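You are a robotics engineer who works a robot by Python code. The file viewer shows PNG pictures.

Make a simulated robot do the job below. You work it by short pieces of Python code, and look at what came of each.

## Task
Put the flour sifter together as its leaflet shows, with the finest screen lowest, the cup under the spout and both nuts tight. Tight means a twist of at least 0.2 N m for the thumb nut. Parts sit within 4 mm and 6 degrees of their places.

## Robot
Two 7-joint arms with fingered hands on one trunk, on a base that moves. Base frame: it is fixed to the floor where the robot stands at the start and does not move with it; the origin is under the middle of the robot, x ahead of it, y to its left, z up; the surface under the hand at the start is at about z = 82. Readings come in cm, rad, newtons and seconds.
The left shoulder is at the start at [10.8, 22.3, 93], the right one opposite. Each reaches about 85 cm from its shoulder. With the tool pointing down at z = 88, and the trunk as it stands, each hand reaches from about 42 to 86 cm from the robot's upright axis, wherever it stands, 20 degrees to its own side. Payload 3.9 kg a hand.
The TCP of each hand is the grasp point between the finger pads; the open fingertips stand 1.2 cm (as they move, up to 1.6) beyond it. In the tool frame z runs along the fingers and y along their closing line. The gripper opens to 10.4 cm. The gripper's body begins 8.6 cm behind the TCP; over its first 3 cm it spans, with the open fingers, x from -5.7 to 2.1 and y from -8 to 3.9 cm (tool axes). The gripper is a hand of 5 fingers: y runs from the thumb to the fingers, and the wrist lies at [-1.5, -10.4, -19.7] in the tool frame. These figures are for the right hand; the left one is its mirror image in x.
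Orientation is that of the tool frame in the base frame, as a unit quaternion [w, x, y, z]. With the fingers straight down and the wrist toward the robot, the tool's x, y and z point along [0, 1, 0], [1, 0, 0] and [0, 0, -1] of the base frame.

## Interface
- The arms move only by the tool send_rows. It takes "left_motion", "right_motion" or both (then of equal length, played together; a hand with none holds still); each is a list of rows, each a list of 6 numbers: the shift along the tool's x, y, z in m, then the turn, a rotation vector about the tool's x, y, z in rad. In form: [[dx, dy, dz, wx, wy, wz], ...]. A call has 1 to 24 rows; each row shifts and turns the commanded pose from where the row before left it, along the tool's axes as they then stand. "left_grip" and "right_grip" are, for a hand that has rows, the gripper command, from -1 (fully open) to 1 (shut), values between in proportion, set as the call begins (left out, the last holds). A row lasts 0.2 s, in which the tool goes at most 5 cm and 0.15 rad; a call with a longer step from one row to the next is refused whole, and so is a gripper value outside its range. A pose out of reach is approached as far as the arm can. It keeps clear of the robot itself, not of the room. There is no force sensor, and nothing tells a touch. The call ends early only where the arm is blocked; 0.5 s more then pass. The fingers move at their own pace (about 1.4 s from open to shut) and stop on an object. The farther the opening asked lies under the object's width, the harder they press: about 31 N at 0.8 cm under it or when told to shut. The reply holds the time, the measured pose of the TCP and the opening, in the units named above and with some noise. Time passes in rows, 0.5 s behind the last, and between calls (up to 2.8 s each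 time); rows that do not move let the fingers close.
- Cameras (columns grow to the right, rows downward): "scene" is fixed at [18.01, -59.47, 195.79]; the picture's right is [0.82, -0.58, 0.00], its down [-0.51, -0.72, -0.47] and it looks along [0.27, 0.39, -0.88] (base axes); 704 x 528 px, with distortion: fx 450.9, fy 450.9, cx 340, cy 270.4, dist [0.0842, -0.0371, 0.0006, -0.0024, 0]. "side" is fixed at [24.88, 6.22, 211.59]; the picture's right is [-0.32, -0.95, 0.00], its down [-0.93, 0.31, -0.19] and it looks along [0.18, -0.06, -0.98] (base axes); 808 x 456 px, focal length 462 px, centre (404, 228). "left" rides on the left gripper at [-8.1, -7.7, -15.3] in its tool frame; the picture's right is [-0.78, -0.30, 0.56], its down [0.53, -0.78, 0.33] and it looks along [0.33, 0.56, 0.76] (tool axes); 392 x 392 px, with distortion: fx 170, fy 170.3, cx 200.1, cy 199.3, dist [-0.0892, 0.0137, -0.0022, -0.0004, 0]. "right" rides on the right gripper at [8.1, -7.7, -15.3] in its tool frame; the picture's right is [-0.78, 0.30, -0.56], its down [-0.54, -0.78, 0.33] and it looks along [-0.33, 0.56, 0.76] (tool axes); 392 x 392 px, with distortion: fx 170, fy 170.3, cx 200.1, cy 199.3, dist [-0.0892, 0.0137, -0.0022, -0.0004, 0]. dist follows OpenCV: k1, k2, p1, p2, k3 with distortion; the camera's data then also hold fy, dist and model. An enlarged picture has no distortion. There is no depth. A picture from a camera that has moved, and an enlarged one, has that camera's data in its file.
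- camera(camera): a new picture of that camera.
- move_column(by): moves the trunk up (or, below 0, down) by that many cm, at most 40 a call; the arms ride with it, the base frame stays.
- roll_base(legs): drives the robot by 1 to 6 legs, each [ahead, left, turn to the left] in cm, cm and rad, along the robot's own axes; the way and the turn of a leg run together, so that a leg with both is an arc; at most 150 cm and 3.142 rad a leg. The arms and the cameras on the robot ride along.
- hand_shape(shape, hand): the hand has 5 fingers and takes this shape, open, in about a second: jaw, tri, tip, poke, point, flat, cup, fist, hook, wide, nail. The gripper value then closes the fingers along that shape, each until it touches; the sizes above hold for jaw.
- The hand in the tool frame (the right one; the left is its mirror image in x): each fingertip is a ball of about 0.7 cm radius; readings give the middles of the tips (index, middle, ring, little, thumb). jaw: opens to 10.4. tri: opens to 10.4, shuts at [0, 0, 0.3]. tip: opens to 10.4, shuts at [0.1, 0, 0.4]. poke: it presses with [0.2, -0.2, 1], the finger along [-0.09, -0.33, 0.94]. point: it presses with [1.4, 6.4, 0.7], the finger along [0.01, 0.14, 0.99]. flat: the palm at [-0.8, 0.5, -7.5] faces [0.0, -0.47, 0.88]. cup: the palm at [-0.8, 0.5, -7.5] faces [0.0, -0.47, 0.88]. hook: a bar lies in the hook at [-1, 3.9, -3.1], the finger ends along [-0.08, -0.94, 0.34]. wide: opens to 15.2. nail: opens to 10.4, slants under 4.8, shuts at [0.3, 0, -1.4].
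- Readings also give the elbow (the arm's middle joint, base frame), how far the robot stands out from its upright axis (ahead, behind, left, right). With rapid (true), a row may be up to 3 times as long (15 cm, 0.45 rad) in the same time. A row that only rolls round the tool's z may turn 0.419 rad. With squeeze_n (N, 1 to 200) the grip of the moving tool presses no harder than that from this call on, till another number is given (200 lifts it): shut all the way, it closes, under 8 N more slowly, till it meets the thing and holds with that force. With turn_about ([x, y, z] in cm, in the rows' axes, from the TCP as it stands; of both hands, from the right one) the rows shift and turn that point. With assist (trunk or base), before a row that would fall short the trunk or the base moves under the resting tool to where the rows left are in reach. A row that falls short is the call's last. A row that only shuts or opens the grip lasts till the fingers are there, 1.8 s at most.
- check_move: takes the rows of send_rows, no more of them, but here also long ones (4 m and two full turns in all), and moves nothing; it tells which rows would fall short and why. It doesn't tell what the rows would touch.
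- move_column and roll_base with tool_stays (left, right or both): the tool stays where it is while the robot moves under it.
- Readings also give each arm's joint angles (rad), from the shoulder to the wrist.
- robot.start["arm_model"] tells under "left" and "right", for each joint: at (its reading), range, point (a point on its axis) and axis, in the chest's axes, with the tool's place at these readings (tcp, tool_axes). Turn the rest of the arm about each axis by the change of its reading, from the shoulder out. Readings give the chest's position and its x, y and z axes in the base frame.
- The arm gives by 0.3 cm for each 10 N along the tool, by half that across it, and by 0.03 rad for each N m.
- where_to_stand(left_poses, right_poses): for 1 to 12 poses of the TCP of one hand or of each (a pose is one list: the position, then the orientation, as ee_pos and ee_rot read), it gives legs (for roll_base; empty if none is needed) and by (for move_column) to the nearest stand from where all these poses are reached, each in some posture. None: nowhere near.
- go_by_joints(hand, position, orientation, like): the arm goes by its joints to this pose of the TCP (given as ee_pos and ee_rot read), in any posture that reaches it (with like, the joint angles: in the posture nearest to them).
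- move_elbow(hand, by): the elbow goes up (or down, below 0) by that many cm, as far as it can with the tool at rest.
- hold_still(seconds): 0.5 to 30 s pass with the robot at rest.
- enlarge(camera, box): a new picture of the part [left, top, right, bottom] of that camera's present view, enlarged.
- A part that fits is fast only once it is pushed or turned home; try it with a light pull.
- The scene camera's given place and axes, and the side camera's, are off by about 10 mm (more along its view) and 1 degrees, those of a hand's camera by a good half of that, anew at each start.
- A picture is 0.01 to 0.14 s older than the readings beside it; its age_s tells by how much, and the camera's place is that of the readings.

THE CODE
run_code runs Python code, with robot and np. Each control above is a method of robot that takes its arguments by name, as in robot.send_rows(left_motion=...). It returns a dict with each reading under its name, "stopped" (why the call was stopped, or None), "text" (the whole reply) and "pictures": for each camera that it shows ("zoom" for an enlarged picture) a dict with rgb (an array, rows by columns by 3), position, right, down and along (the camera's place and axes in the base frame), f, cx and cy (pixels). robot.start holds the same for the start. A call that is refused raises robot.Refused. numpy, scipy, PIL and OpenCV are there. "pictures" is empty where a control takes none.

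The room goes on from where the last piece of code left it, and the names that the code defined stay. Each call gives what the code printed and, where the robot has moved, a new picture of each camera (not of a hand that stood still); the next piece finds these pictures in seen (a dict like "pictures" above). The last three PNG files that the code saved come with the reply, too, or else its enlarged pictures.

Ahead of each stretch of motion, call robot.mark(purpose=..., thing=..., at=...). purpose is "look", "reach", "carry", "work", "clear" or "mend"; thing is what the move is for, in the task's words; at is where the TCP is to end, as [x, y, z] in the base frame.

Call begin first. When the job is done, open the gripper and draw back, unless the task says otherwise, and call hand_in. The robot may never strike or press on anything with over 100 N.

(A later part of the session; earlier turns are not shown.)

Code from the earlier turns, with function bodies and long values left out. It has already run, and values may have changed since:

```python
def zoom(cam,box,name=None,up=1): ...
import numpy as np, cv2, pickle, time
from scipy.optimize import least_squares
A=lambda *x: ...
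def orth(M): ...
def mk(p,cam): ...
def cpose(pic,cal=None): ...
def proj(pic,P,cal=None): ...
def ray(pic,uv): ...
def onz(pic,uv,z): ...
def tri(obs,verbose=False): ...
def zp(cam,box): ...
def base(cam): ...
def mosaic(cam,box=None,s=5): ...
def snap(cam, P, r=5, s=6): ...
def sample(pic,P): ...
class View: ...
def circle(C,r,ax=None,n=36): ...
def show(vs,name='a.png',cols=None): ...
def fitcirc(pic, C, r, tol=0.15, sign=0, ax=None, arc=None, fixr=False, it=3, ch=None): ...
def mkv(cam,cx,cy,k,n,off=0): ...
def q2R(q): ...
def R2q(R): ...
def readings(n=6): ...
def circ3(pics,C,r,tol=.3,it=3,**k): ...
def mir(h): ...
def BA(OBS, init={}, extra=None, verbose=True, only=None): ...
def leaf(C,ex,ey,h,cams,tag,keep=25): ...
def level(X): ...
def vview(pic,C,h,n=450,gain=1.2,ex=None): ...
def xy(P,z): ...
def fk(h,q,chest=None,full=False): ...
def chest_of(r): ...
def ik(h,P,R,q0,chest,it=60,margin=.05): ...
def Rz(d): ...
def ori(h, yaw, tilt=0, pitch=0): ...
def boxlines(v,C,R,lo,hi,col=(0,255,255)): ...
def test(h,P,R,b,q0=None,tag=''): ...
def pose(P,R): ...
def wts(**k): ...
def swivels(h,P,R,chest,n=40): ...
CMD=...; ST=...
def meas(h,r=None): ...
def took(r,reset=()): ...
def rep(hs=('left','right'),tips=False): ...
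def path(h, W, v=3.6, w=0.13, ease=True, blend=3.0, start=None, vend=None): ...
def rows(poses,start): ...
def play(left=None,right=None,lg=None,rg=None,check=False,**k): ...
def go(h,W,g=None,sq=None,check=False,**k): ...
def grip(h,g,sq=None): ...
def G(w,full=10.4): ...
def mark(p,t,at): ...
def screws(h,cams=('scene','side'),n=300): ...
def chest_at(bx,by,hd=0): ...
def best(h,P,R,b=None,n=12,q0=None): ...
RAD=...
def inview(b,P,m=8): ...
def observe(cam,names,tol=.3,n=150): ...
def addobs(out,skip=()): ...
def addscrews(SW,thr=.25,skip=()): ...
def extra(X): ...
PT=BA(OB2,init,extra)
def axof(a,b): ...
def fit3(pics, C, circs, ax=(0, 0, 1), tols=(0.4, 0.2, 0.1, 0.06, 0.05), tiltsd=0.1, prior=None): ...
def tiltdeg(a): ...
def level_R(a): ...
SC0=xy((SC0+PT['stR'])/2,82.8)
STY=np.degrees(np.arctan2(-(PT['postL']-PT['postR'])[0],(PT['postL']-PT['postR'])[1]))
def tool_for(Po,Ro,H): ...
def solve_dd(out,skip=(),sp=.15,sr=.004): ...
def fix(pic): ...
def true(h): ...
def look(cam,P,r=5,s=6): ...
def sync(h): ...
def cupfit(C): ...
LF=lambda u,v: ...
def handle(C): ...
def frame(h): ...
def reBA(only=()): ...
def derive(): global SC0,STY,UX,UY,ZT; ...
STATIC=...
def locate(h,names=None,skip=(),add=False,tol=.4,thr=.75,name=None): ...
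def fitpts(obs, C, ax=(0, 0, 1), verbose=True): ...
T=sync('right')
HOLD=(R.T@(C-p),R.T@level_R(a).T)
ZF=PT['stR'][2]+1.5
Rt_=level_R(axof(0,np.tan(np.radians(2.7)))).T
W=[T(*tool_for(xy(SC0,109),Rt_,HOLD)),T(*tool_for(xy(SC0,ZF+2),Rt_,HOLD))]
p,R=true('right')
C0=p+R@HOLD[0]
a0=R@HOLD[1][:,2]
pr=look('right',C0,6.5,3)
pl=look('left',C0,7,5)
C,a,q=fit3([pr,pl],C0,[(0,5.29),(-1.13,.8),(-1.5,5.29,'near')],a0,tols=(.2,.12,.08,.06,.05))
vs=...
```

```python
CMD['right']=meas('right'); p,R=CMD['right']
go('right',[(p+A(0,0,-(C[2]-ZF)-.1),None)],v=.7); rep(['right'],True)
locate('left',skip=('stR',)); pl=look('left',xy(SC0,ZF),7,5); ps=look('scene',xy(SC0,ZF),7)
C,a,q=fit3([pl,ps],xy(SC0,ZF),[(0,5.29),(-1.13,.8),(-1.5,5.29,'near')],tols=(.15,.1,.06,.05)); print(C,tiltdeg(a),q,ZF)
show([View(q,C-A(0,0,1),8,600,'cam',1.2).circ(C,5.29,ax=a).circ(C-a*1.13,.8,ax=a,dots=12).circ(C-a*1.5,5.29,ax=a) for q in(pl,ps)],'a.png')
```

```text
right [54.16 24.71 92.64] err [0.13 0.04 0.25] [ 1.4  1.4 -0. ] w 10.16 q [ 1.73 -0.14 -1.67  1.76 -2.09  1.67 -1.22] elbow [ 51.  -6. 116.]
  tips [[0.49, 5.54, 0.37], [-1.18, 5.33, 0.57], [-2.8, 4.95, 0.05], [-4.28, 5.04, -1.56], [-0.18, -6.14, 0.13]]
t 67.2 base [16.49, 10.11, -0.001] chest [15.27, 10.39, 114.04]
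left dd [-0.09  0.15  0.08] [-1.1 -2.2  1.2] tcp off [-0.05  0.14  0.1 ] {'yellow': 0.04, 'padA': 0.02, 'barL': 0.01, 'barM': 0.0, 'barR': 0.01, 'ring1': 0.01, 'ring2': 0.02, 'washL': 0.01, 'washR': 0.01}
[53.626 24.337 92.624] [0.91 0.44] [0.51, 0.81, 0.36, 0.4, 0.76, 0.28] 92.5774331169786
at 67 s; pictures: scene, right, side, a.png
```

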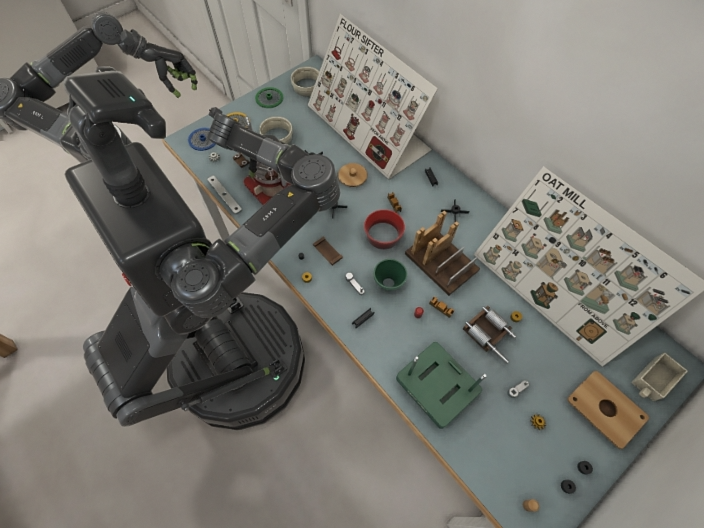

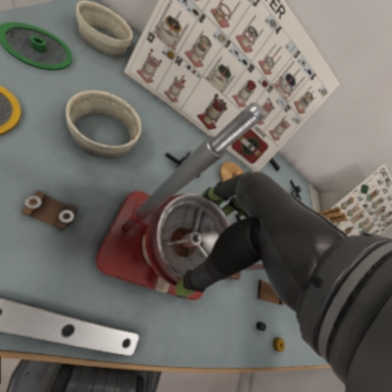

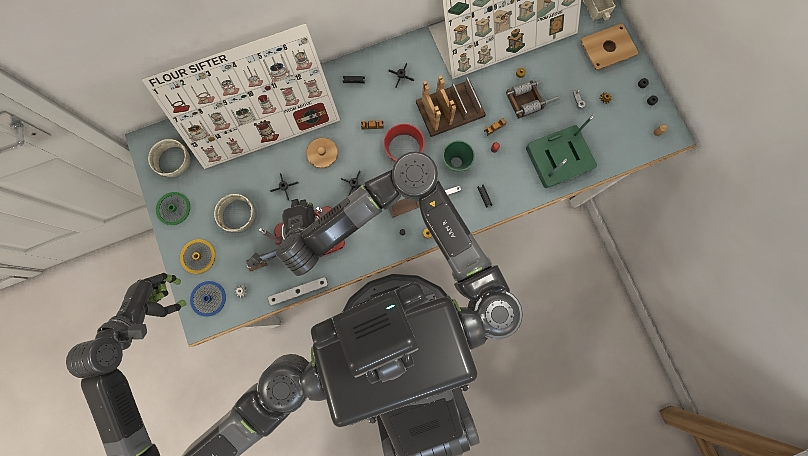

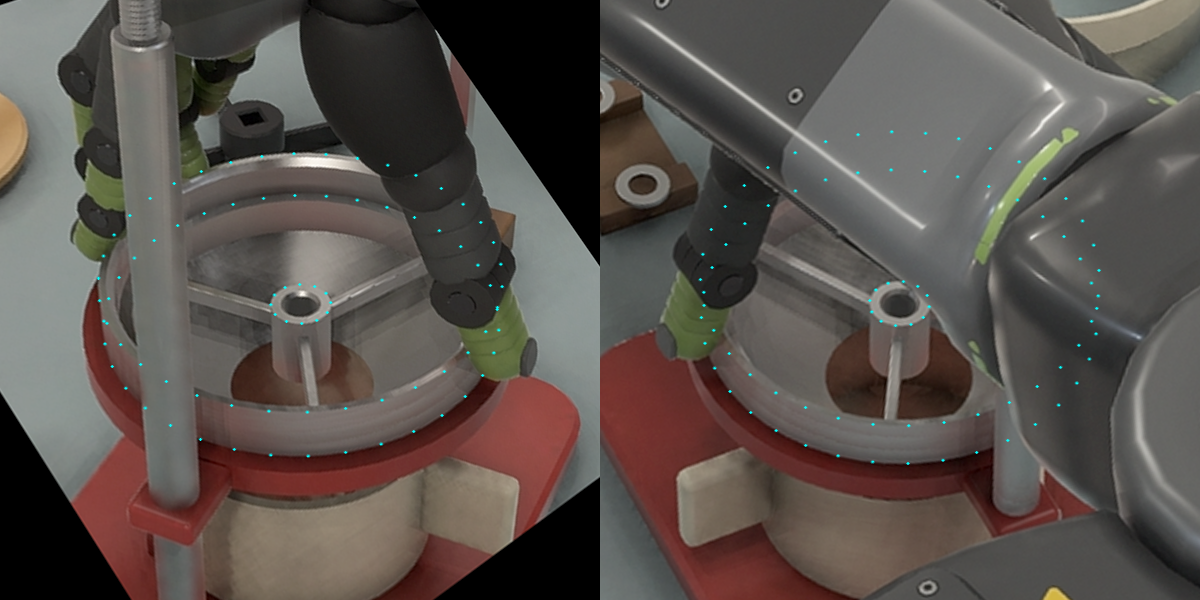

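```python
CMD['right']=meas('right'); p,R=CMD['right']
mark('clear','funnel',[54,14,109])
grip('right',G(12.2,15.2))
go('right',[(p+A(0,.25,3),None),(p+A(0,.25,16),None),(A(55,12,109.5),ori('right',3))],v=4,blend=2.5)
took(robot.hand_shape(shape='tip',hand='right'),('right',))
sh=PT['shaft']; mark('reach','shaft',xy(sh,sh[2]-2))
go('right',[(xy(sh,sh[2]+2.5),ori('right',3))],g=G(2.4),v=1.6); rep(['right'],True)
locate('right',skip=('stR',),add=True); locate('left',skip=('stR',))
pl=look('left',xy(SC0,ZF),7,5); pr=look('right',xy(SC0,ZF),7,4)
C,a,q=fit3([pl,pr],xy(SC0,ZF),[(0,5.29),(-1.13,.8),(-1.5,5.29,'near')],tols=(.15,.1,.06,.05)); print(C,tiltdeg(a),q,ZF)
PT['fhub']=C-1.13*a; RAD['fhub']=.8
vs=[View(pr,C-A(0,0,1.5),7,450,'top',1.2)]
for ang in(0,120,240): vs[0].line(A([C-A(0,0,1.5)+Rz(STY+ang)@A(r,0,0) for r in(1,4.5)]))
ps=look('right',sh-A(0,0,1),2.5)
vs+=[View(ps,sh-A(0,0,1.15),1.2,450,'top',1.2).grid(.5),View(ps,sh-A(0,0,1.15),2,450,'cam',1.2),View(look('left',sh,2.5),sh-A(0,0,1.15),2,450,'cam',1.2)]
show(vs,'a.png')
```

```text
right [ 55.14  10.24 102.12] err [0.1  0.02 0.02] [ 5.7 -2.7  4.2] w 2.18 q [ 2.05  0.36 -1.66  2.15 -1.87  1.51 -1.38] elbow [ 48. -22. 126.]
  tips [[0.01, 1.86, 0.45], [-0.92, -0.41, -4.67], [-2.46, -0.74, -5.49], [-3.61, -0.83, -6.18], [0.0, -2.0, 0.32]]
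t 74.0 base [16.49, 10.11, -0.001] chest [15.4, 10.28, 113.83]
right dd [-0.09  0.09  0.07] [ 0.8  0.7 -0.8] tcp off [-0.1   0.1   0.06] {'postR': 0.0, 'padA': 0.0, 'padB': 0.02, 'ring1': 0.01, 'ring2': 0.01, 'nut1': 0.0}
left dd [-0.09  0.12  0.1 ] [-0.8 -2.   1.4] tcp off [-0.06  0.12  0.12] {'postL': 0.05, 'yellow': 0.03, 'padA': 0.01, 'padB': 0.03, 'barL': 0.0, 'barM': 0.0, 'barR': 0.01, 'ring1': 0.01, 'ring2': 0.03, 'washL': 0.01, 'washR': 0.0}
[53.569 24.335 92.578] [-0.14 -0.13] [0.82, 0.93, 0.4, 0.99, 0.96, 0.24] 92.5774331169786
at 74 s; pictures: scene, right, side, a.png
```

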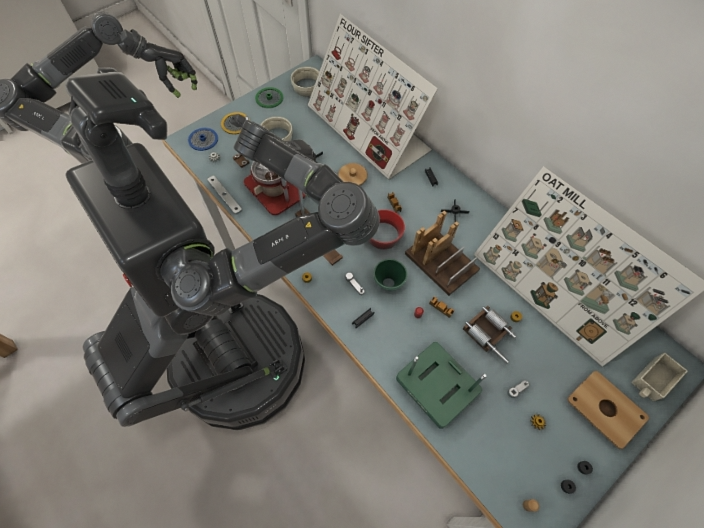

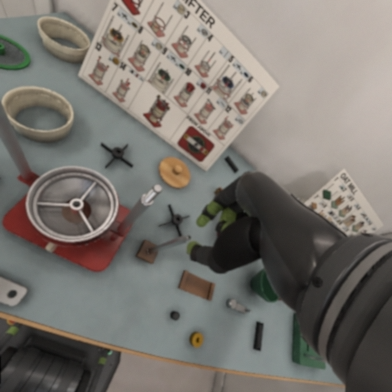

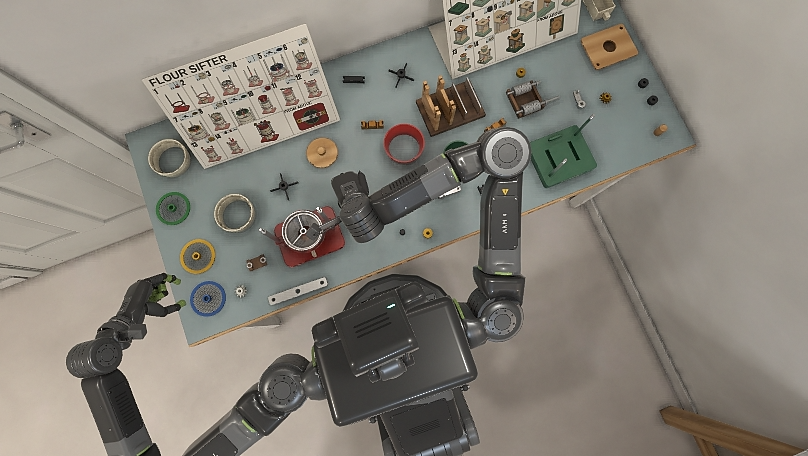

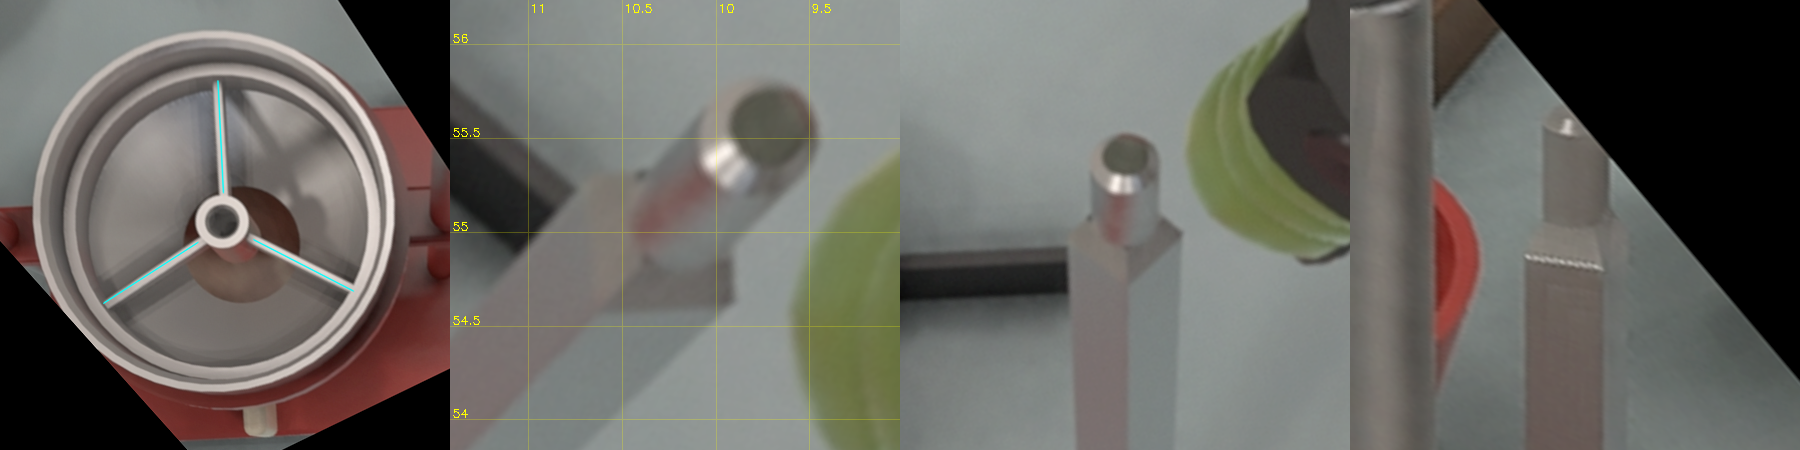

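```python
T=sync('right'); Rs=ori('right',4)
Ps=xy(sh,sh[2]-2.15)+Rs[:,1]*.12
go('right',[T(Ps,Rs)],v=1.8)
grip('right',1,sq=10); rep(['right'],True)
locate('right',skip=('stR',)); p,R=true('right'); print(p,Ps)
pr=look('right',p+A(0,0,1),3)
show([View(pr,p+A(0,0,.5),3,500,'cam',1.2).mark(sh),View(look('scene',xy(sh,86),6),xy(sh,86),6,500,'cam',1.2)],'a.png')
```

```text
right [55.31  9.99 97.28] err [ 0.05 -0.14 -0.12] [-8.9 -3.9 -4.1] w 0.28 q [ 1.96  0.35 -1.75  2.18 -2.    1.48 -1.32] elbow [ 49. -22. 124.]
  tips [[0.33, 0.55, 0.36], [-0.83, -0.34, -5.19], [-2.52, -0.69, -6.0], [-3.55, -0.85, -6.64], [-0.04, -1.27, 0.31]]
t 76.9 base [16.49, 10.11, -0.001] chest [15.41, 10.27, 113.83]
right dd [-0.03 -0.05 -0.06] [-1.4  1.7 -0.2] tcp off [-0.06 -0.07 -0.07] {'padA': 0.01, 'padB': 0.0, 'ring1': 0.0}
[55.249  9.92  97.212] [55.159 10.228 97.455]
at 77 s; pictures: scene, right, side, a.png
```

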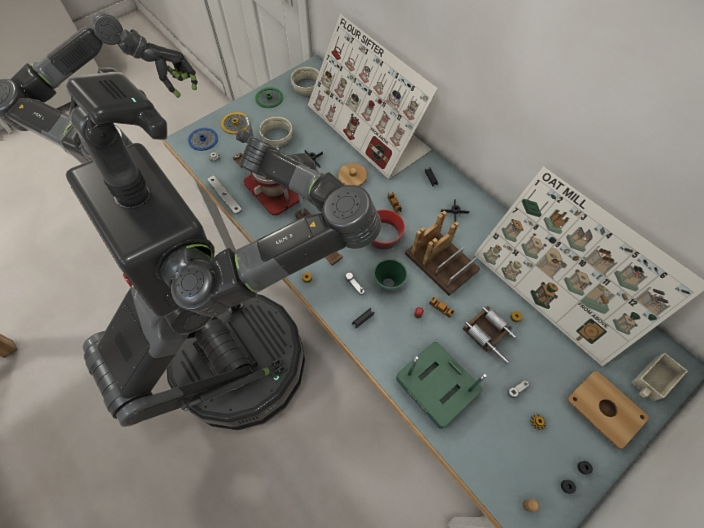

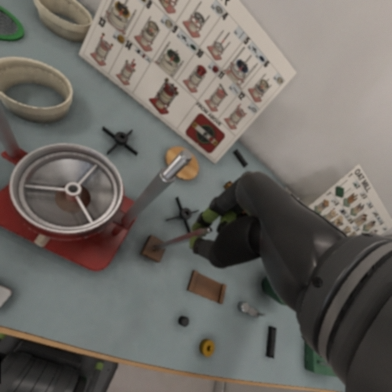

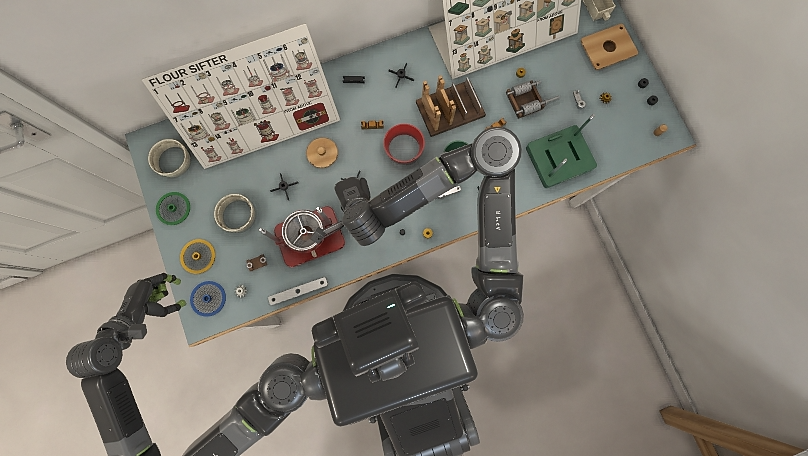

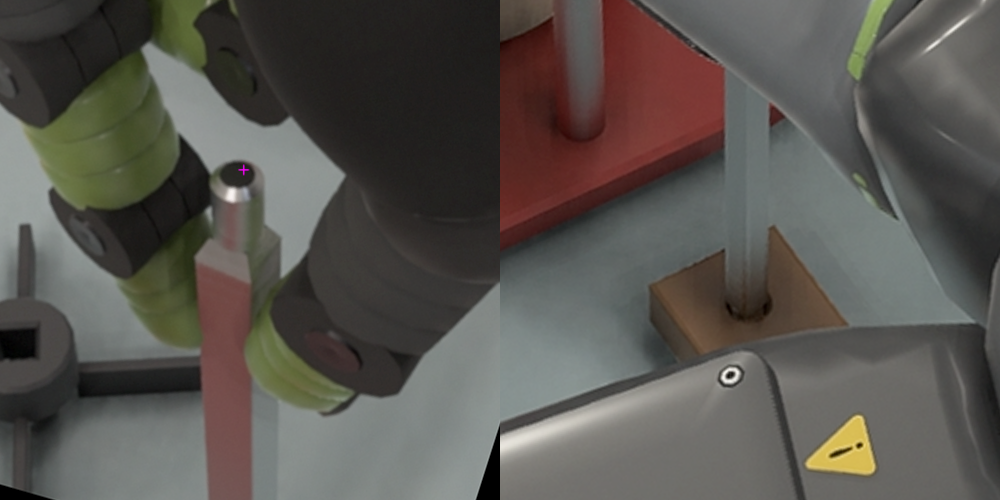

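```python
CMD['right']=meas('right'); p,R=CMD['right']
mark('carry','shaft',xy(SC0,105))
go('right',[(p+A(0,0,.9),None)],v=.5,g=1,sq=6); rep(['right'],True)
p,R=meas('right'); pr=look('right',p+A(0,0,1),3)
show([View(pr,p+A(0,0,.5),3,500,'cam',1.2),View(look('right',xy(sh,84),3),xy(sh,84),3,500,'cam',1.2)],'a.png')
```

```text
right [55.42 10.17 98.32] err [0.11 0.18 0.14] [-0. -0. -0.] w 0.24 q [ 1.98  0.35 -1.73  2.17 -1.97  1.49 -1.34] elbow [ 49. -21. 124.]
  tips [[0.18, 0.62, 0.44], [-0.91, -0.3, -5.91], [-2.5, -0.52, -6.63], [-3.72, -0.56, -7.11], [0.13, -1.18, 0.37]]
t 78.1 base [16.49, 10.11, -0.001] chest [15.41, 10.27, 113.83]
at 78 s; pictures: scene, right, side, a.png
```

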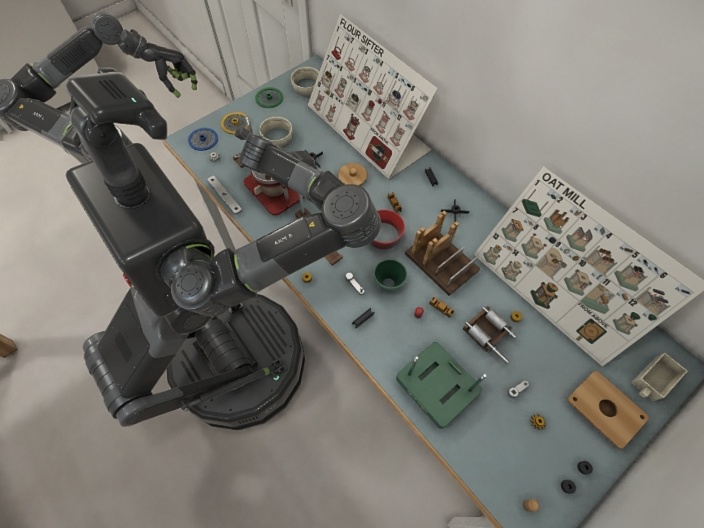

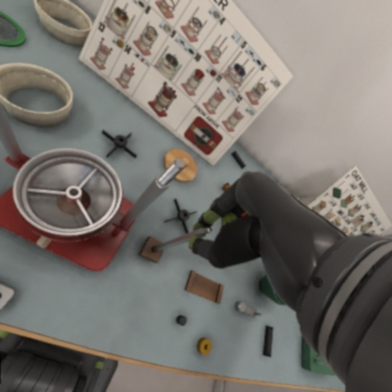

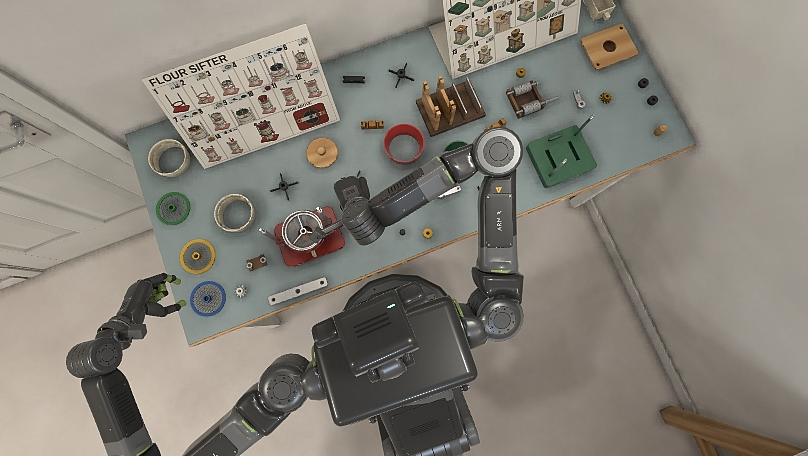

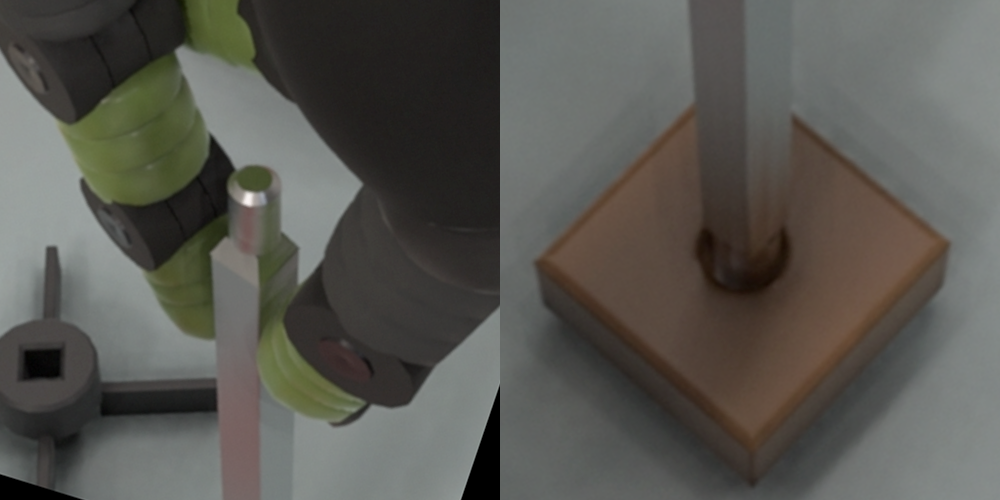

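```python
CMD['right']=meas('right'); p,R=CMD['right']; FH=PT['fhub']
Rs2=ori('right',44)
W=[(p+A(0,0,5),R),(A(52,12,109.5),ori('right',15)),(A(50.3,18.5,109.7),ori('right',32)),(xy(FH,109.3)+Rs2[:,1]*.28-Rs2[:,0]*.15,Rs2)]
t=go('right',W,v=2.6,blend=2,check=True); print(t)
if t.startswith('every'):
    go('right',W,v=2.6,blend=2); rep(['right'],True)
    STATIC=[s for s in STATIC if s!='stR']+['fhub']
    locate('right'); locate('left'); p,R=true('right'); print(p)
    ft=xy(FH,93.3)
    SV=[View(look(c,ft,3.5),ft,3,500,'cam',1.2).mark(FH) for c in('right','left')]+[View(look('right',p,3),p+A(0,0,.5),3,500,'cam',1.2)]; show(SV,'a.png')
```

```text
every row is in reach
right fingertips at the last pose, as now bent (base frame): [[54.0, 24.9, 108.9], [54.1, 23.5, 115.2], [55.1, 22.2, 115.9], [55.9, 21.3, 116.4], [52.8, 23.6, 109.0]]
right [ 53.88  24.35 109.35] err [ 0.   -0.07  0.05] [ 1.1 -2.6  3.6] w 0.14 q [ 2.02  0.13 -1.46  1.79 -1.7   1.26 -2.14] elbow [ 50. -15. 126.]
  tips [[0.13, 0.61, 0.52], [-0.91, -0.3, -5.91], [-2.51, -0.36, -6.58], [-3.72, -0.56, -7.11], [-0.03, -1.14, 0.27]]
t 81.0 base [16.49, 10.11, -0.001] chest [15.12, 10.38, 114.12]
right dd [-0.   -0.06  0.03] [0.7 2.9 0.8] tcp off [-0.05 -0.04 -0.01] {'postL': 0.01, 'postR': 0.01, 'blue': 0.01, 'yellow': 0.01, 'green': 0.0, 'padA': 0.03, 'padB': 0.02, 'barL': 0.01, 'barR': 0.01, 'ring1': 0.01, 'washL': 0.01, 'washR': 0.01, 'fhub': 0.01}
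left dd [-0.07  0.15  0.1 ] [-1.4 -1.7  1.2] tcp off [-0.04  0.14  0.11] {'postL': 0.03, 'yellow': 0.03, 'padA': 0.01, 'padB': 0.03, 'barL': 0.0, 'barM': 0.01, 'barR': 0.01, 'ring1': 0.01, 'ring2': 0.03, 'washL': 0.01, 'washR': 0.0, 'fhub': 0.01}
[ 53.833  24.307 109.343]
at 81 s; pictures: scene, right, side, a.png
```

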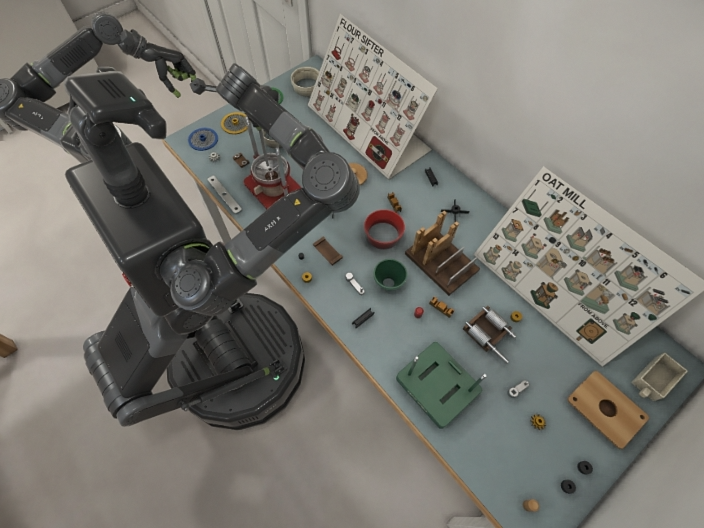

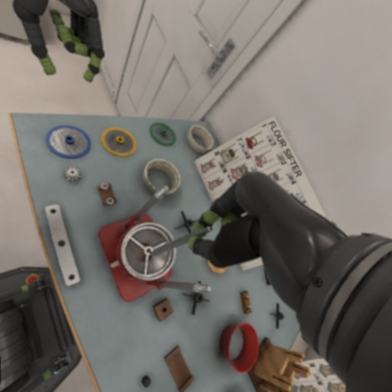

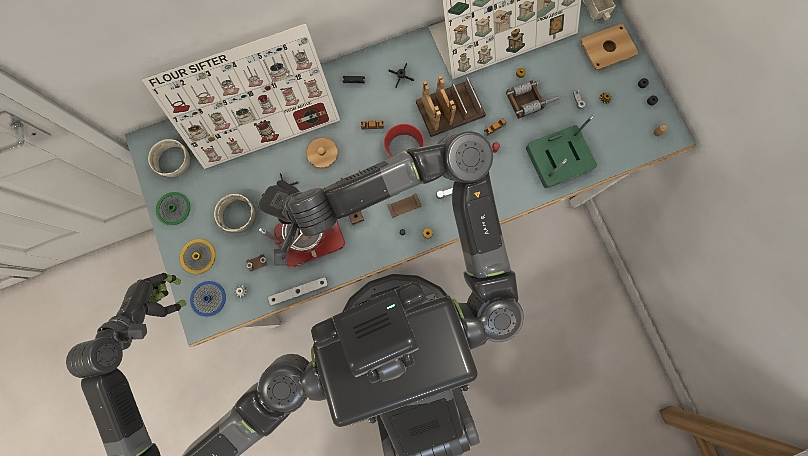

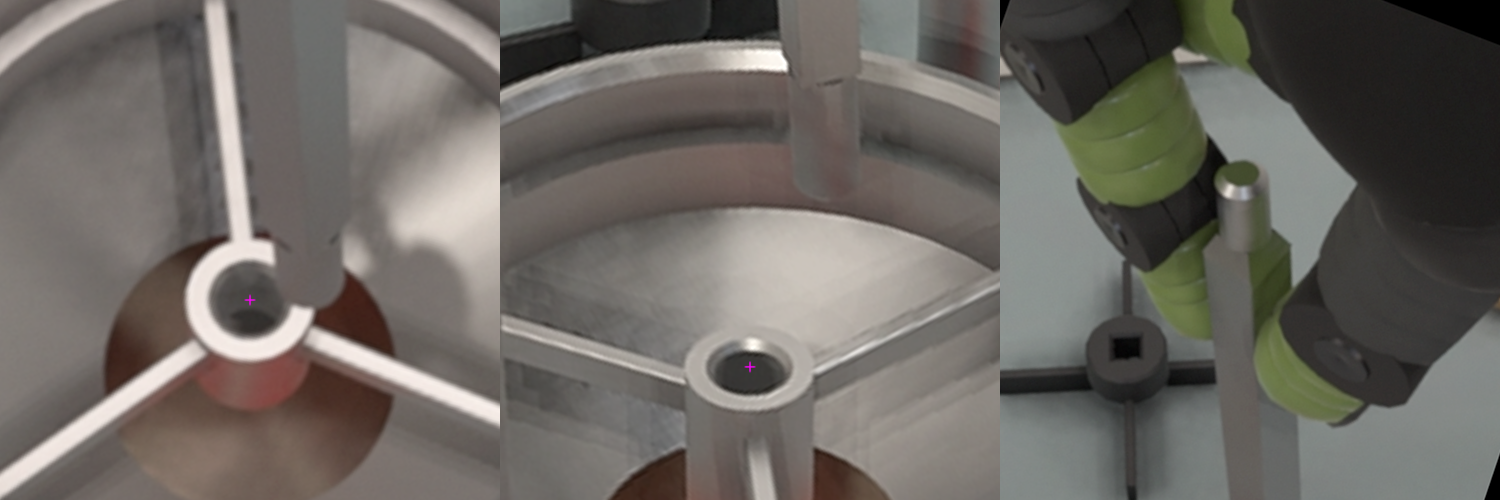

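```python
foot=tri([SV[0].obs((310,277)),SV[1].obs((326,185))],True)
pc,d=ray(*SV[2].obs((241,174)))
LS=17.75
from scipy.optimize import brentq
t=brentq(lambda t:np.linalg.norm(pc+t*d-foot)-LS,5,20); top=pc+t*d; ax=(top-foot)/LS; print(top,tiltdeg(ax),R.T@(top-p))
# the axis must pass between the fingertips
tips=A(ST['r']['right_fingertips']); mid=p+R@((tips[0]+tips[4])/2); ax2=(mid-foot)/np.linalg.norm(mid-foot); print(mid,tiltdeg(ax2))
ax=(ax+ax2)/2; ax/=np.linalg.norm(ax)
T=sync('right'); HOLD=(R.T@(foot-p),R.T@level_R(ax).T)
go('right',[T(*tool_for(FH+A(0,0,.7),np.eye(3),HOLD))],v=.7,w=.02); rep(['right'],True)
locate('right',skip=('fhub',)); locate('left',skip=('fhub',)); p,R=true('right'); print(p)
ft=FH+A(0,0,.8)
SV=[View(look(c,ft,3),ft,2,500,'cam',1.2).mark(FH).circ(p+R@HOLD[0],.38,dots=12) for c in('right','left','scene')]; show(SV,'a.png')
```

```text
tri [52.913 23.666 94.073] miss [0.01 0.01]
[ 53.38   24.428 111.8  ] [1.51 2.46] [ 0.406 -0.238 -2.458]
[ 53.608  24.159 108.947] [2.68 1.9 ]
right [ 53.74  24.48 107.47] err [-0.24  0.04  0.01] [ 0.   3.1 -0. ] w 0.14 q [ 1.99  0.15 -1.49  1.87 -1.8   1.21 -2.07] elbow [ 50. -15. 125.]
  tips [[0.13, 0.61, 0.52], [-0.91, -0.3, -5.91], [-2.51, -0.36, -6.58], [-3.72, -0.56, -7.11], [-0.03, -1.14, 0.27]]
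t 82.3 base [16.49, 10.11, -0.001] chest [15.13, 10.38, 114.12]
right dd [ 0.06 -0.12  0.03] [1.6 2.5 1.2] tcp off [ 0.03 -0.08  0.  ] {'postL': 0.01, 'postR': 0.0, 'blue': 0.01, 'yellow': 0.01, 'green': 0.0, 'padB': 0.02, 'barL': 0.01, 'ring1': 0.01, 'washL': 0.01, 'washR': 0.0}
left dd [-0.07  0.15  0.09] [-1.3 -1.7  1.1] tcp off [-0.04  0.14  0.1 ] {'postL': 0.04, 'yellow': 0.03, 'padA': 0.01, 'padB': 0.03, 'barL': 0.01, 'barM': 0.0, 'barR': 0.01, 'ring1': 0.02, 'ring2': 0.03, 'washL': 0.01, 'washR': 0.0}
[ 53.766  24.401 107.473]
at 82 s; pictures: scene, right, side, a.png
```

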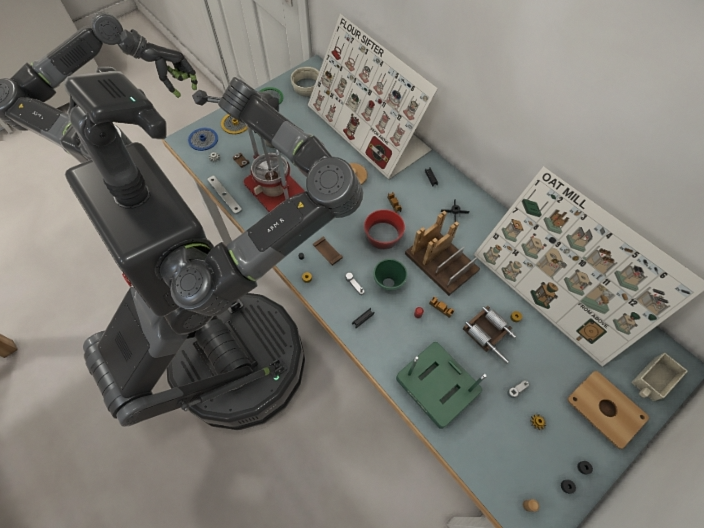

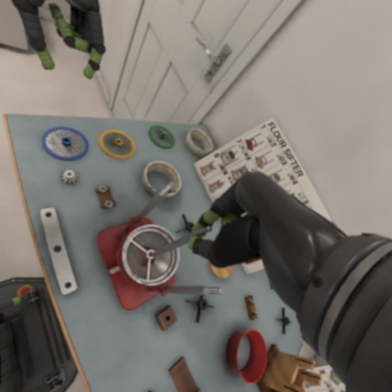

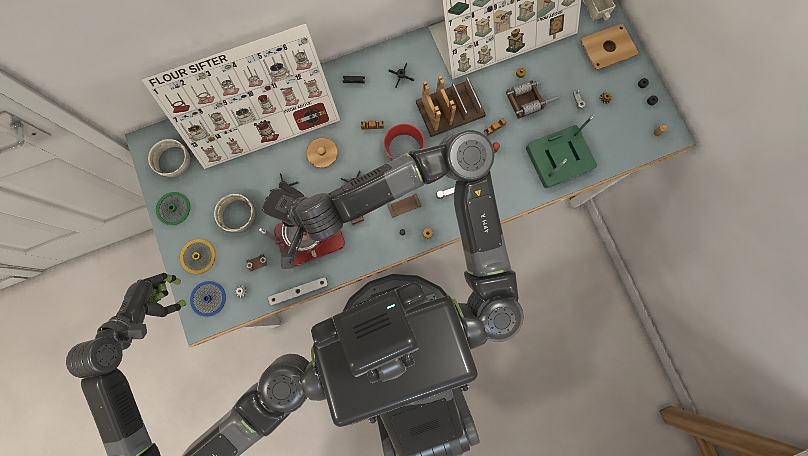

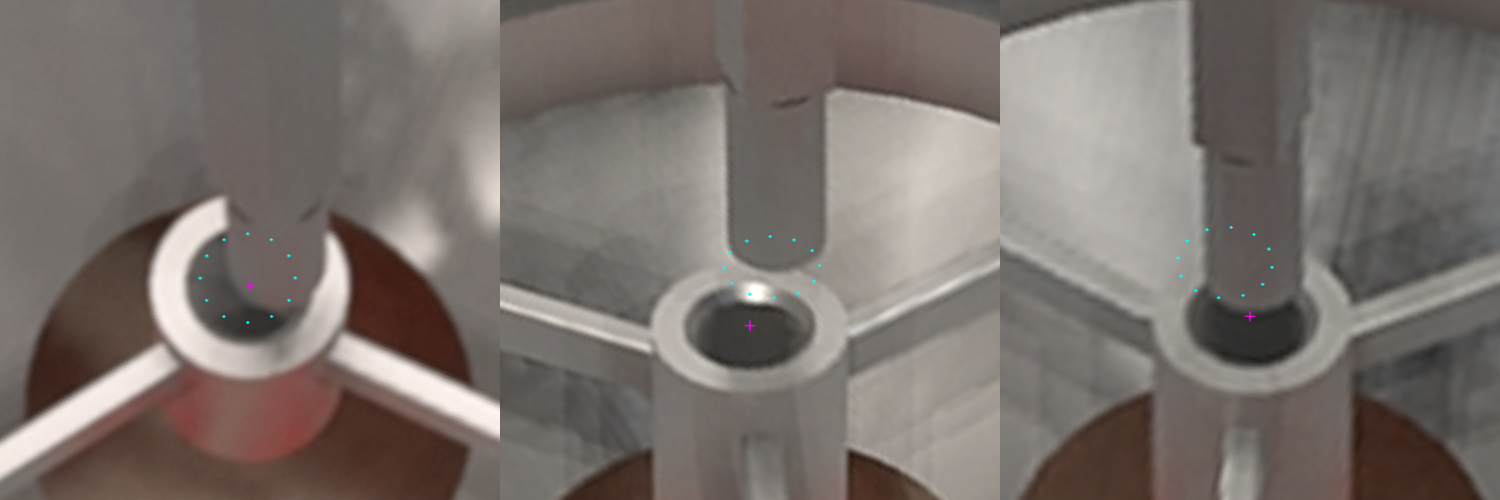

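```python
foot=tri([SV[0].obs((278,266)),SV[1].obs((277,243)),SV[2].obs((255,280))],True); d=FH-foot; print(d)
CMD['right']=meas('right'); p,R=CMD['right']
go('right',[(p+A(d[0],d[1],-.15),None),(p+A(d[0],d[1],d[2]-.5),None)],v=.35,blend=.1); rep(['right'],True)
locate('right',skip=('fhub',)); locate('left',skip=('fhub',)); p,R=true('right'); print(p)
SV=[View(look(c,ft,3),ft,2,500,'cam',1.2).mark(FH) for c in('right','left','scene')]; show(SV,'a.png')
```

```text
tri [53.479 24.094 92.173] miss [0.025 0.021 0.033]
[ 0.092  0.244 -0.725]
right [ 53.96  24.58 106.08] err [ 0.13 -0.14 -0.17] [0.8 1.8 0. ] w 0.14 q [ 1.97  0.14 -1.51  1.87 -1.83  1.2  -2.05] elbow [ 50. -15. 124.]
  tips [[0.13, 0.61, 0.52], [-0.91, -0.3, -5.91], [-2.51, -0.36, -6.58], [-3.72, -0.56, -7.11], [-0.03, -1.14, 0.27]]
t 83.9 base [16.49, 10.11, -0.001] chest [15.13, 10.38, 114.12]
right dd [-0.11  0.04 -0.02] [ 0.5 -0.4 -0.2] tcp off [-0.1   0.05 -0.01] {'blue': 0.02, 'yellow': 0.0, 'green': 0.01, 'padA': 0.0, 'padB': 0.02, 'barL': 0.01, 'ring1': 0.01, 'washL': 0.01, 'washR': 0.01}
left dd [-0.09  0.15  0.09] [-1.1 -2.3  1.1] tcp off [-0.05  0.14  0.11] {'yellow': 0.04, 'padA': 0.02, 'barL': 0.01, 'barM': 0.0, 'barR': 0.01, 'ring1': 0.01, 'ring2': 0.02, 'washL': 0.01, 'washR': 0.0}
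[ 53.859  24.628 106.066]
at 84 s; pictures: scene, right, side, a.png
```

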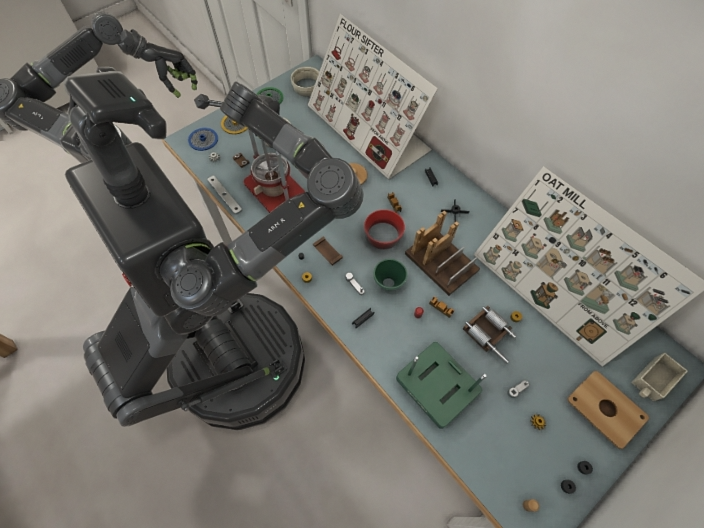

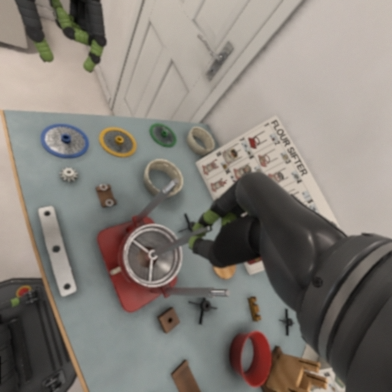

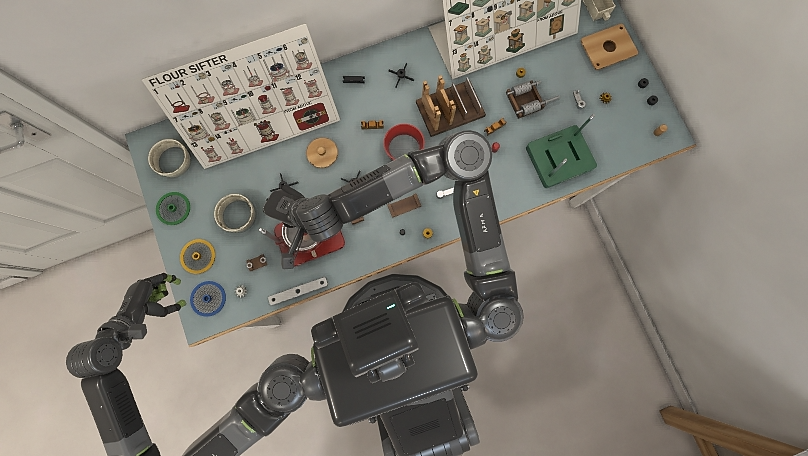

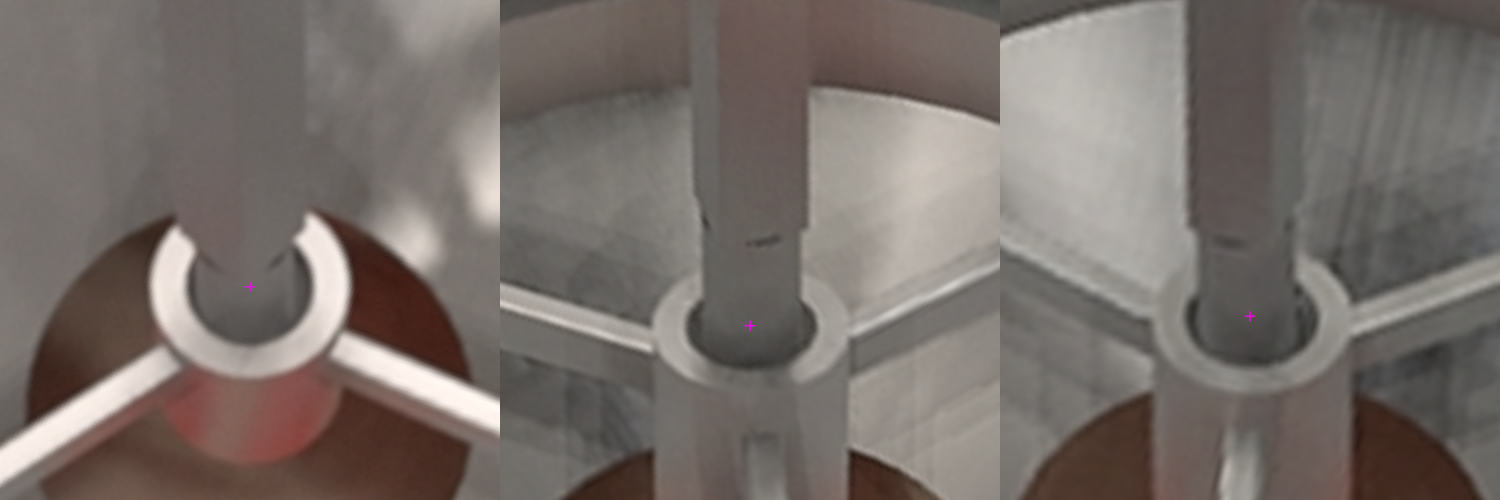

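```python
CMD['right']=meas('right'); p,R=CMD['right']
go('right',[(p+A(-.05,-.05,-1.3),None)],v=.5); rep(['right'],True)
locate('right',skip=('fhub',)); p,R=true('right'); print(p)
SV=[View(look(c,ft,3),ft,2,450,'cam',1.2).mark(FH) for c in('right','scene')]+[View(look(c,p+A(0,0,2),3),p+A(0,0,1.5),2.5,450,'cam',1.2).line(A([xy(FH,z) for z in(100,110)])) for c in('right','scene')]; show(SV,'a.png')
```

```text
right [ 53.95  24.75 104.92] err [0.04 0.22 0.14] [-0.8 -1.8 -0. ] w 0.14 q [ 1.95  0.14 -1.53  1.89 -1.86  1.18 -2.03] elbow [ 50. -15. 124.]
  tips [[0.13, 0.61, 0.52], [-0.91, -0.3, -5.91], [-2.51, -0.36, -6.58], [-3.72, -0.56, -7.11], [-0.03, -1.14, 0.27]]
t 85.3 base [16.49, 10.11, -0.001] chest [15.12, 10.39, 114.13]
right dd [-0.05  0.05 -0.05] [-0.1  1.   1.4] tcp off [-0.07  0.06 -0.06] {'blue': 0.01, 'yellow': 0.01, 'green': 0.01, 'padB': 0.01, 'barL': 0.01, 'ring1': 0.01, 'washL': 0.01, 'washR': 0.01}
[ 53.88   24.81  104.861]
at 85 s; pictures: scene, right, side, a.png
```

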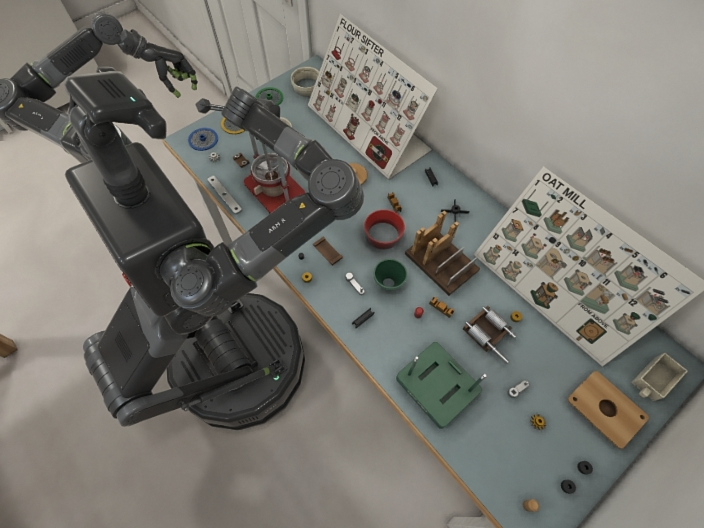

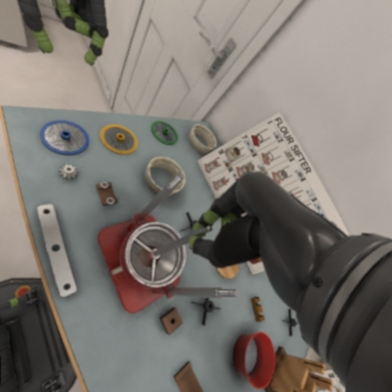

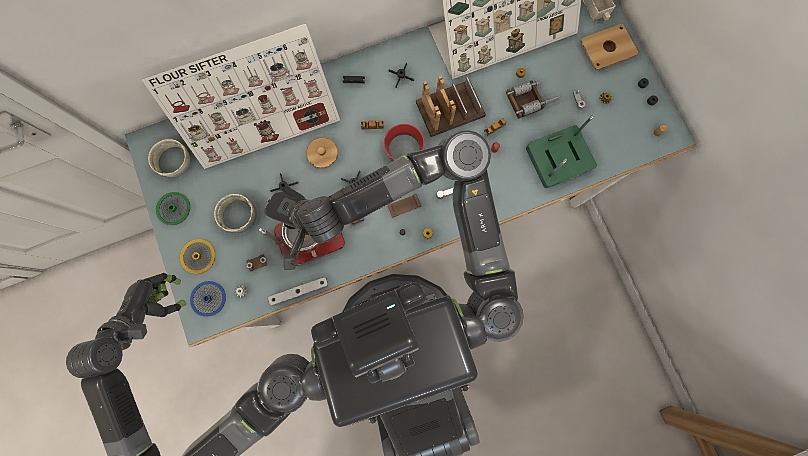

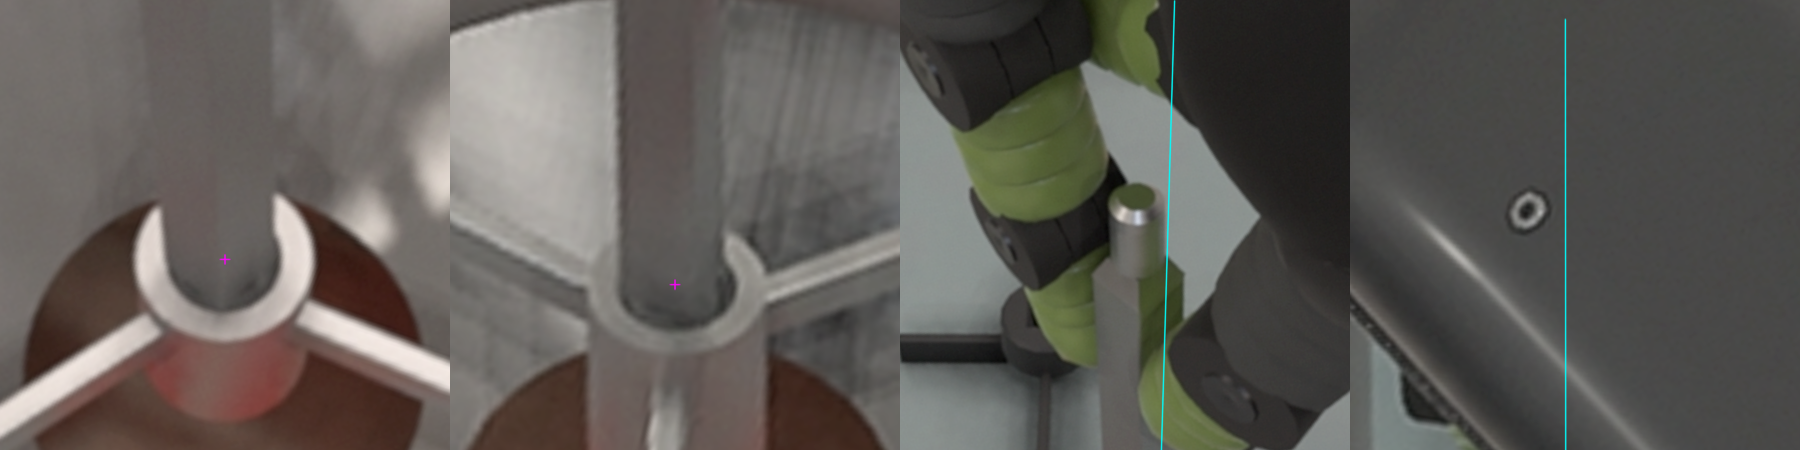

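```python
CMD['right']=meas('right'); p,R=CMD['right']; CMD['left']=meas('left')
mark('clear','shaft',[58,-6,108])
grip('right',G(3.0))
def sdir(h,psi): return Rz(psi)@A(0,1 if h=='left' else -1,0)
def pinch_pose(h,C,psi,tilt,ztip=.4,yoff=-.12):
    # pose whose fingertip middles straddle C
    R=ori(h,psi,tilt); return A(C)-R@A(0,yoff,ztip),R
Pb,Rb=pinch_pose('left',PT['blue']+A(0,0,-.37),-40,28); print(Pb)
WR=[(p+A(0,0,6),R),(A(55,12,112),ori('right',20,5)),(A(58,-6,108),ori('right',-15,20))]
WL=[(Pb+A(0,0,8),Rb),(Pb+A(0,0,3.5),Rb)]
a_,b_=path('left',WL,v=2.2,w=.08),path('right',WR,v=3.6); print(len(a_),len(b_))
t=play(left=a_,right=b_,check=True); print(t[:60])
mark('reach','blue screen',Pb)
play(left=a_,right=b_,lg=G(3.4)); rep(tips=True)
def shaft_top(cams=('side','scene','right'),guess=None,name='b.png'):
    g=guess if guess is not None else xy(PT['fhub'],107.4); vs=[View(look(c,g,2),g,1.5,300,'top',1.2) for c in cams]
    for v in vs: v.mark(g)
    if name: show(vs,name)
    return vs
locate('right',skip=('fhub',)); TV=shaft_top()
```

```text
[46.017 56.049 83.225]
13 13
every row is in reach
left fingertips at the last pose, as n
left [46.23 56.11 86.66] err [ 0.21  0.06 -0.06] [-5.  -3.2 -1.1] w 3.14 q [ 1.7   1.71 -1.94  1.57  2.4  -1.22 -0.95] elbow [ 17.  65. 113.]
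  tips [[0.0, 2.43, 0.37], [0.93, -0.47, -4.67], [2.47, -0.68, -5.51], [3.55, -0.79, -6.08], [0.0, -2.55, 0.4]]
right [ 57.92  -6.08 108.01] err [-0.08 -0.08  0.01] [-0.8 -0.9 -1.9] w 3.01 q [ 2.05  1.04 -1.54  2.31 -1.81  1.4  -1.45] elbow [ 36. -40. 121.]
  tips [[-0.01, 2.31, 0.4], [-0.84, -0.42, -4.81], [-2.55, -0.69, -5.58], [-3.55, -0.83, -6.22], [0.0, -2.29, 0.28]]
t 90.1 base [16.5, 10.11, -0.001] chest [15.25, 10.36, 113.82]
right dd [-0.01 -0.08  0.03] [0.1 1.5 0.7] tcp off [-0.03 -0.07  0.02] {'padA': 0.01, 'nut1': 0.0, 'cap': 0.01, 'padC': 0.01}
at 90 s; pictures: scene, right, left, side, b.png
```

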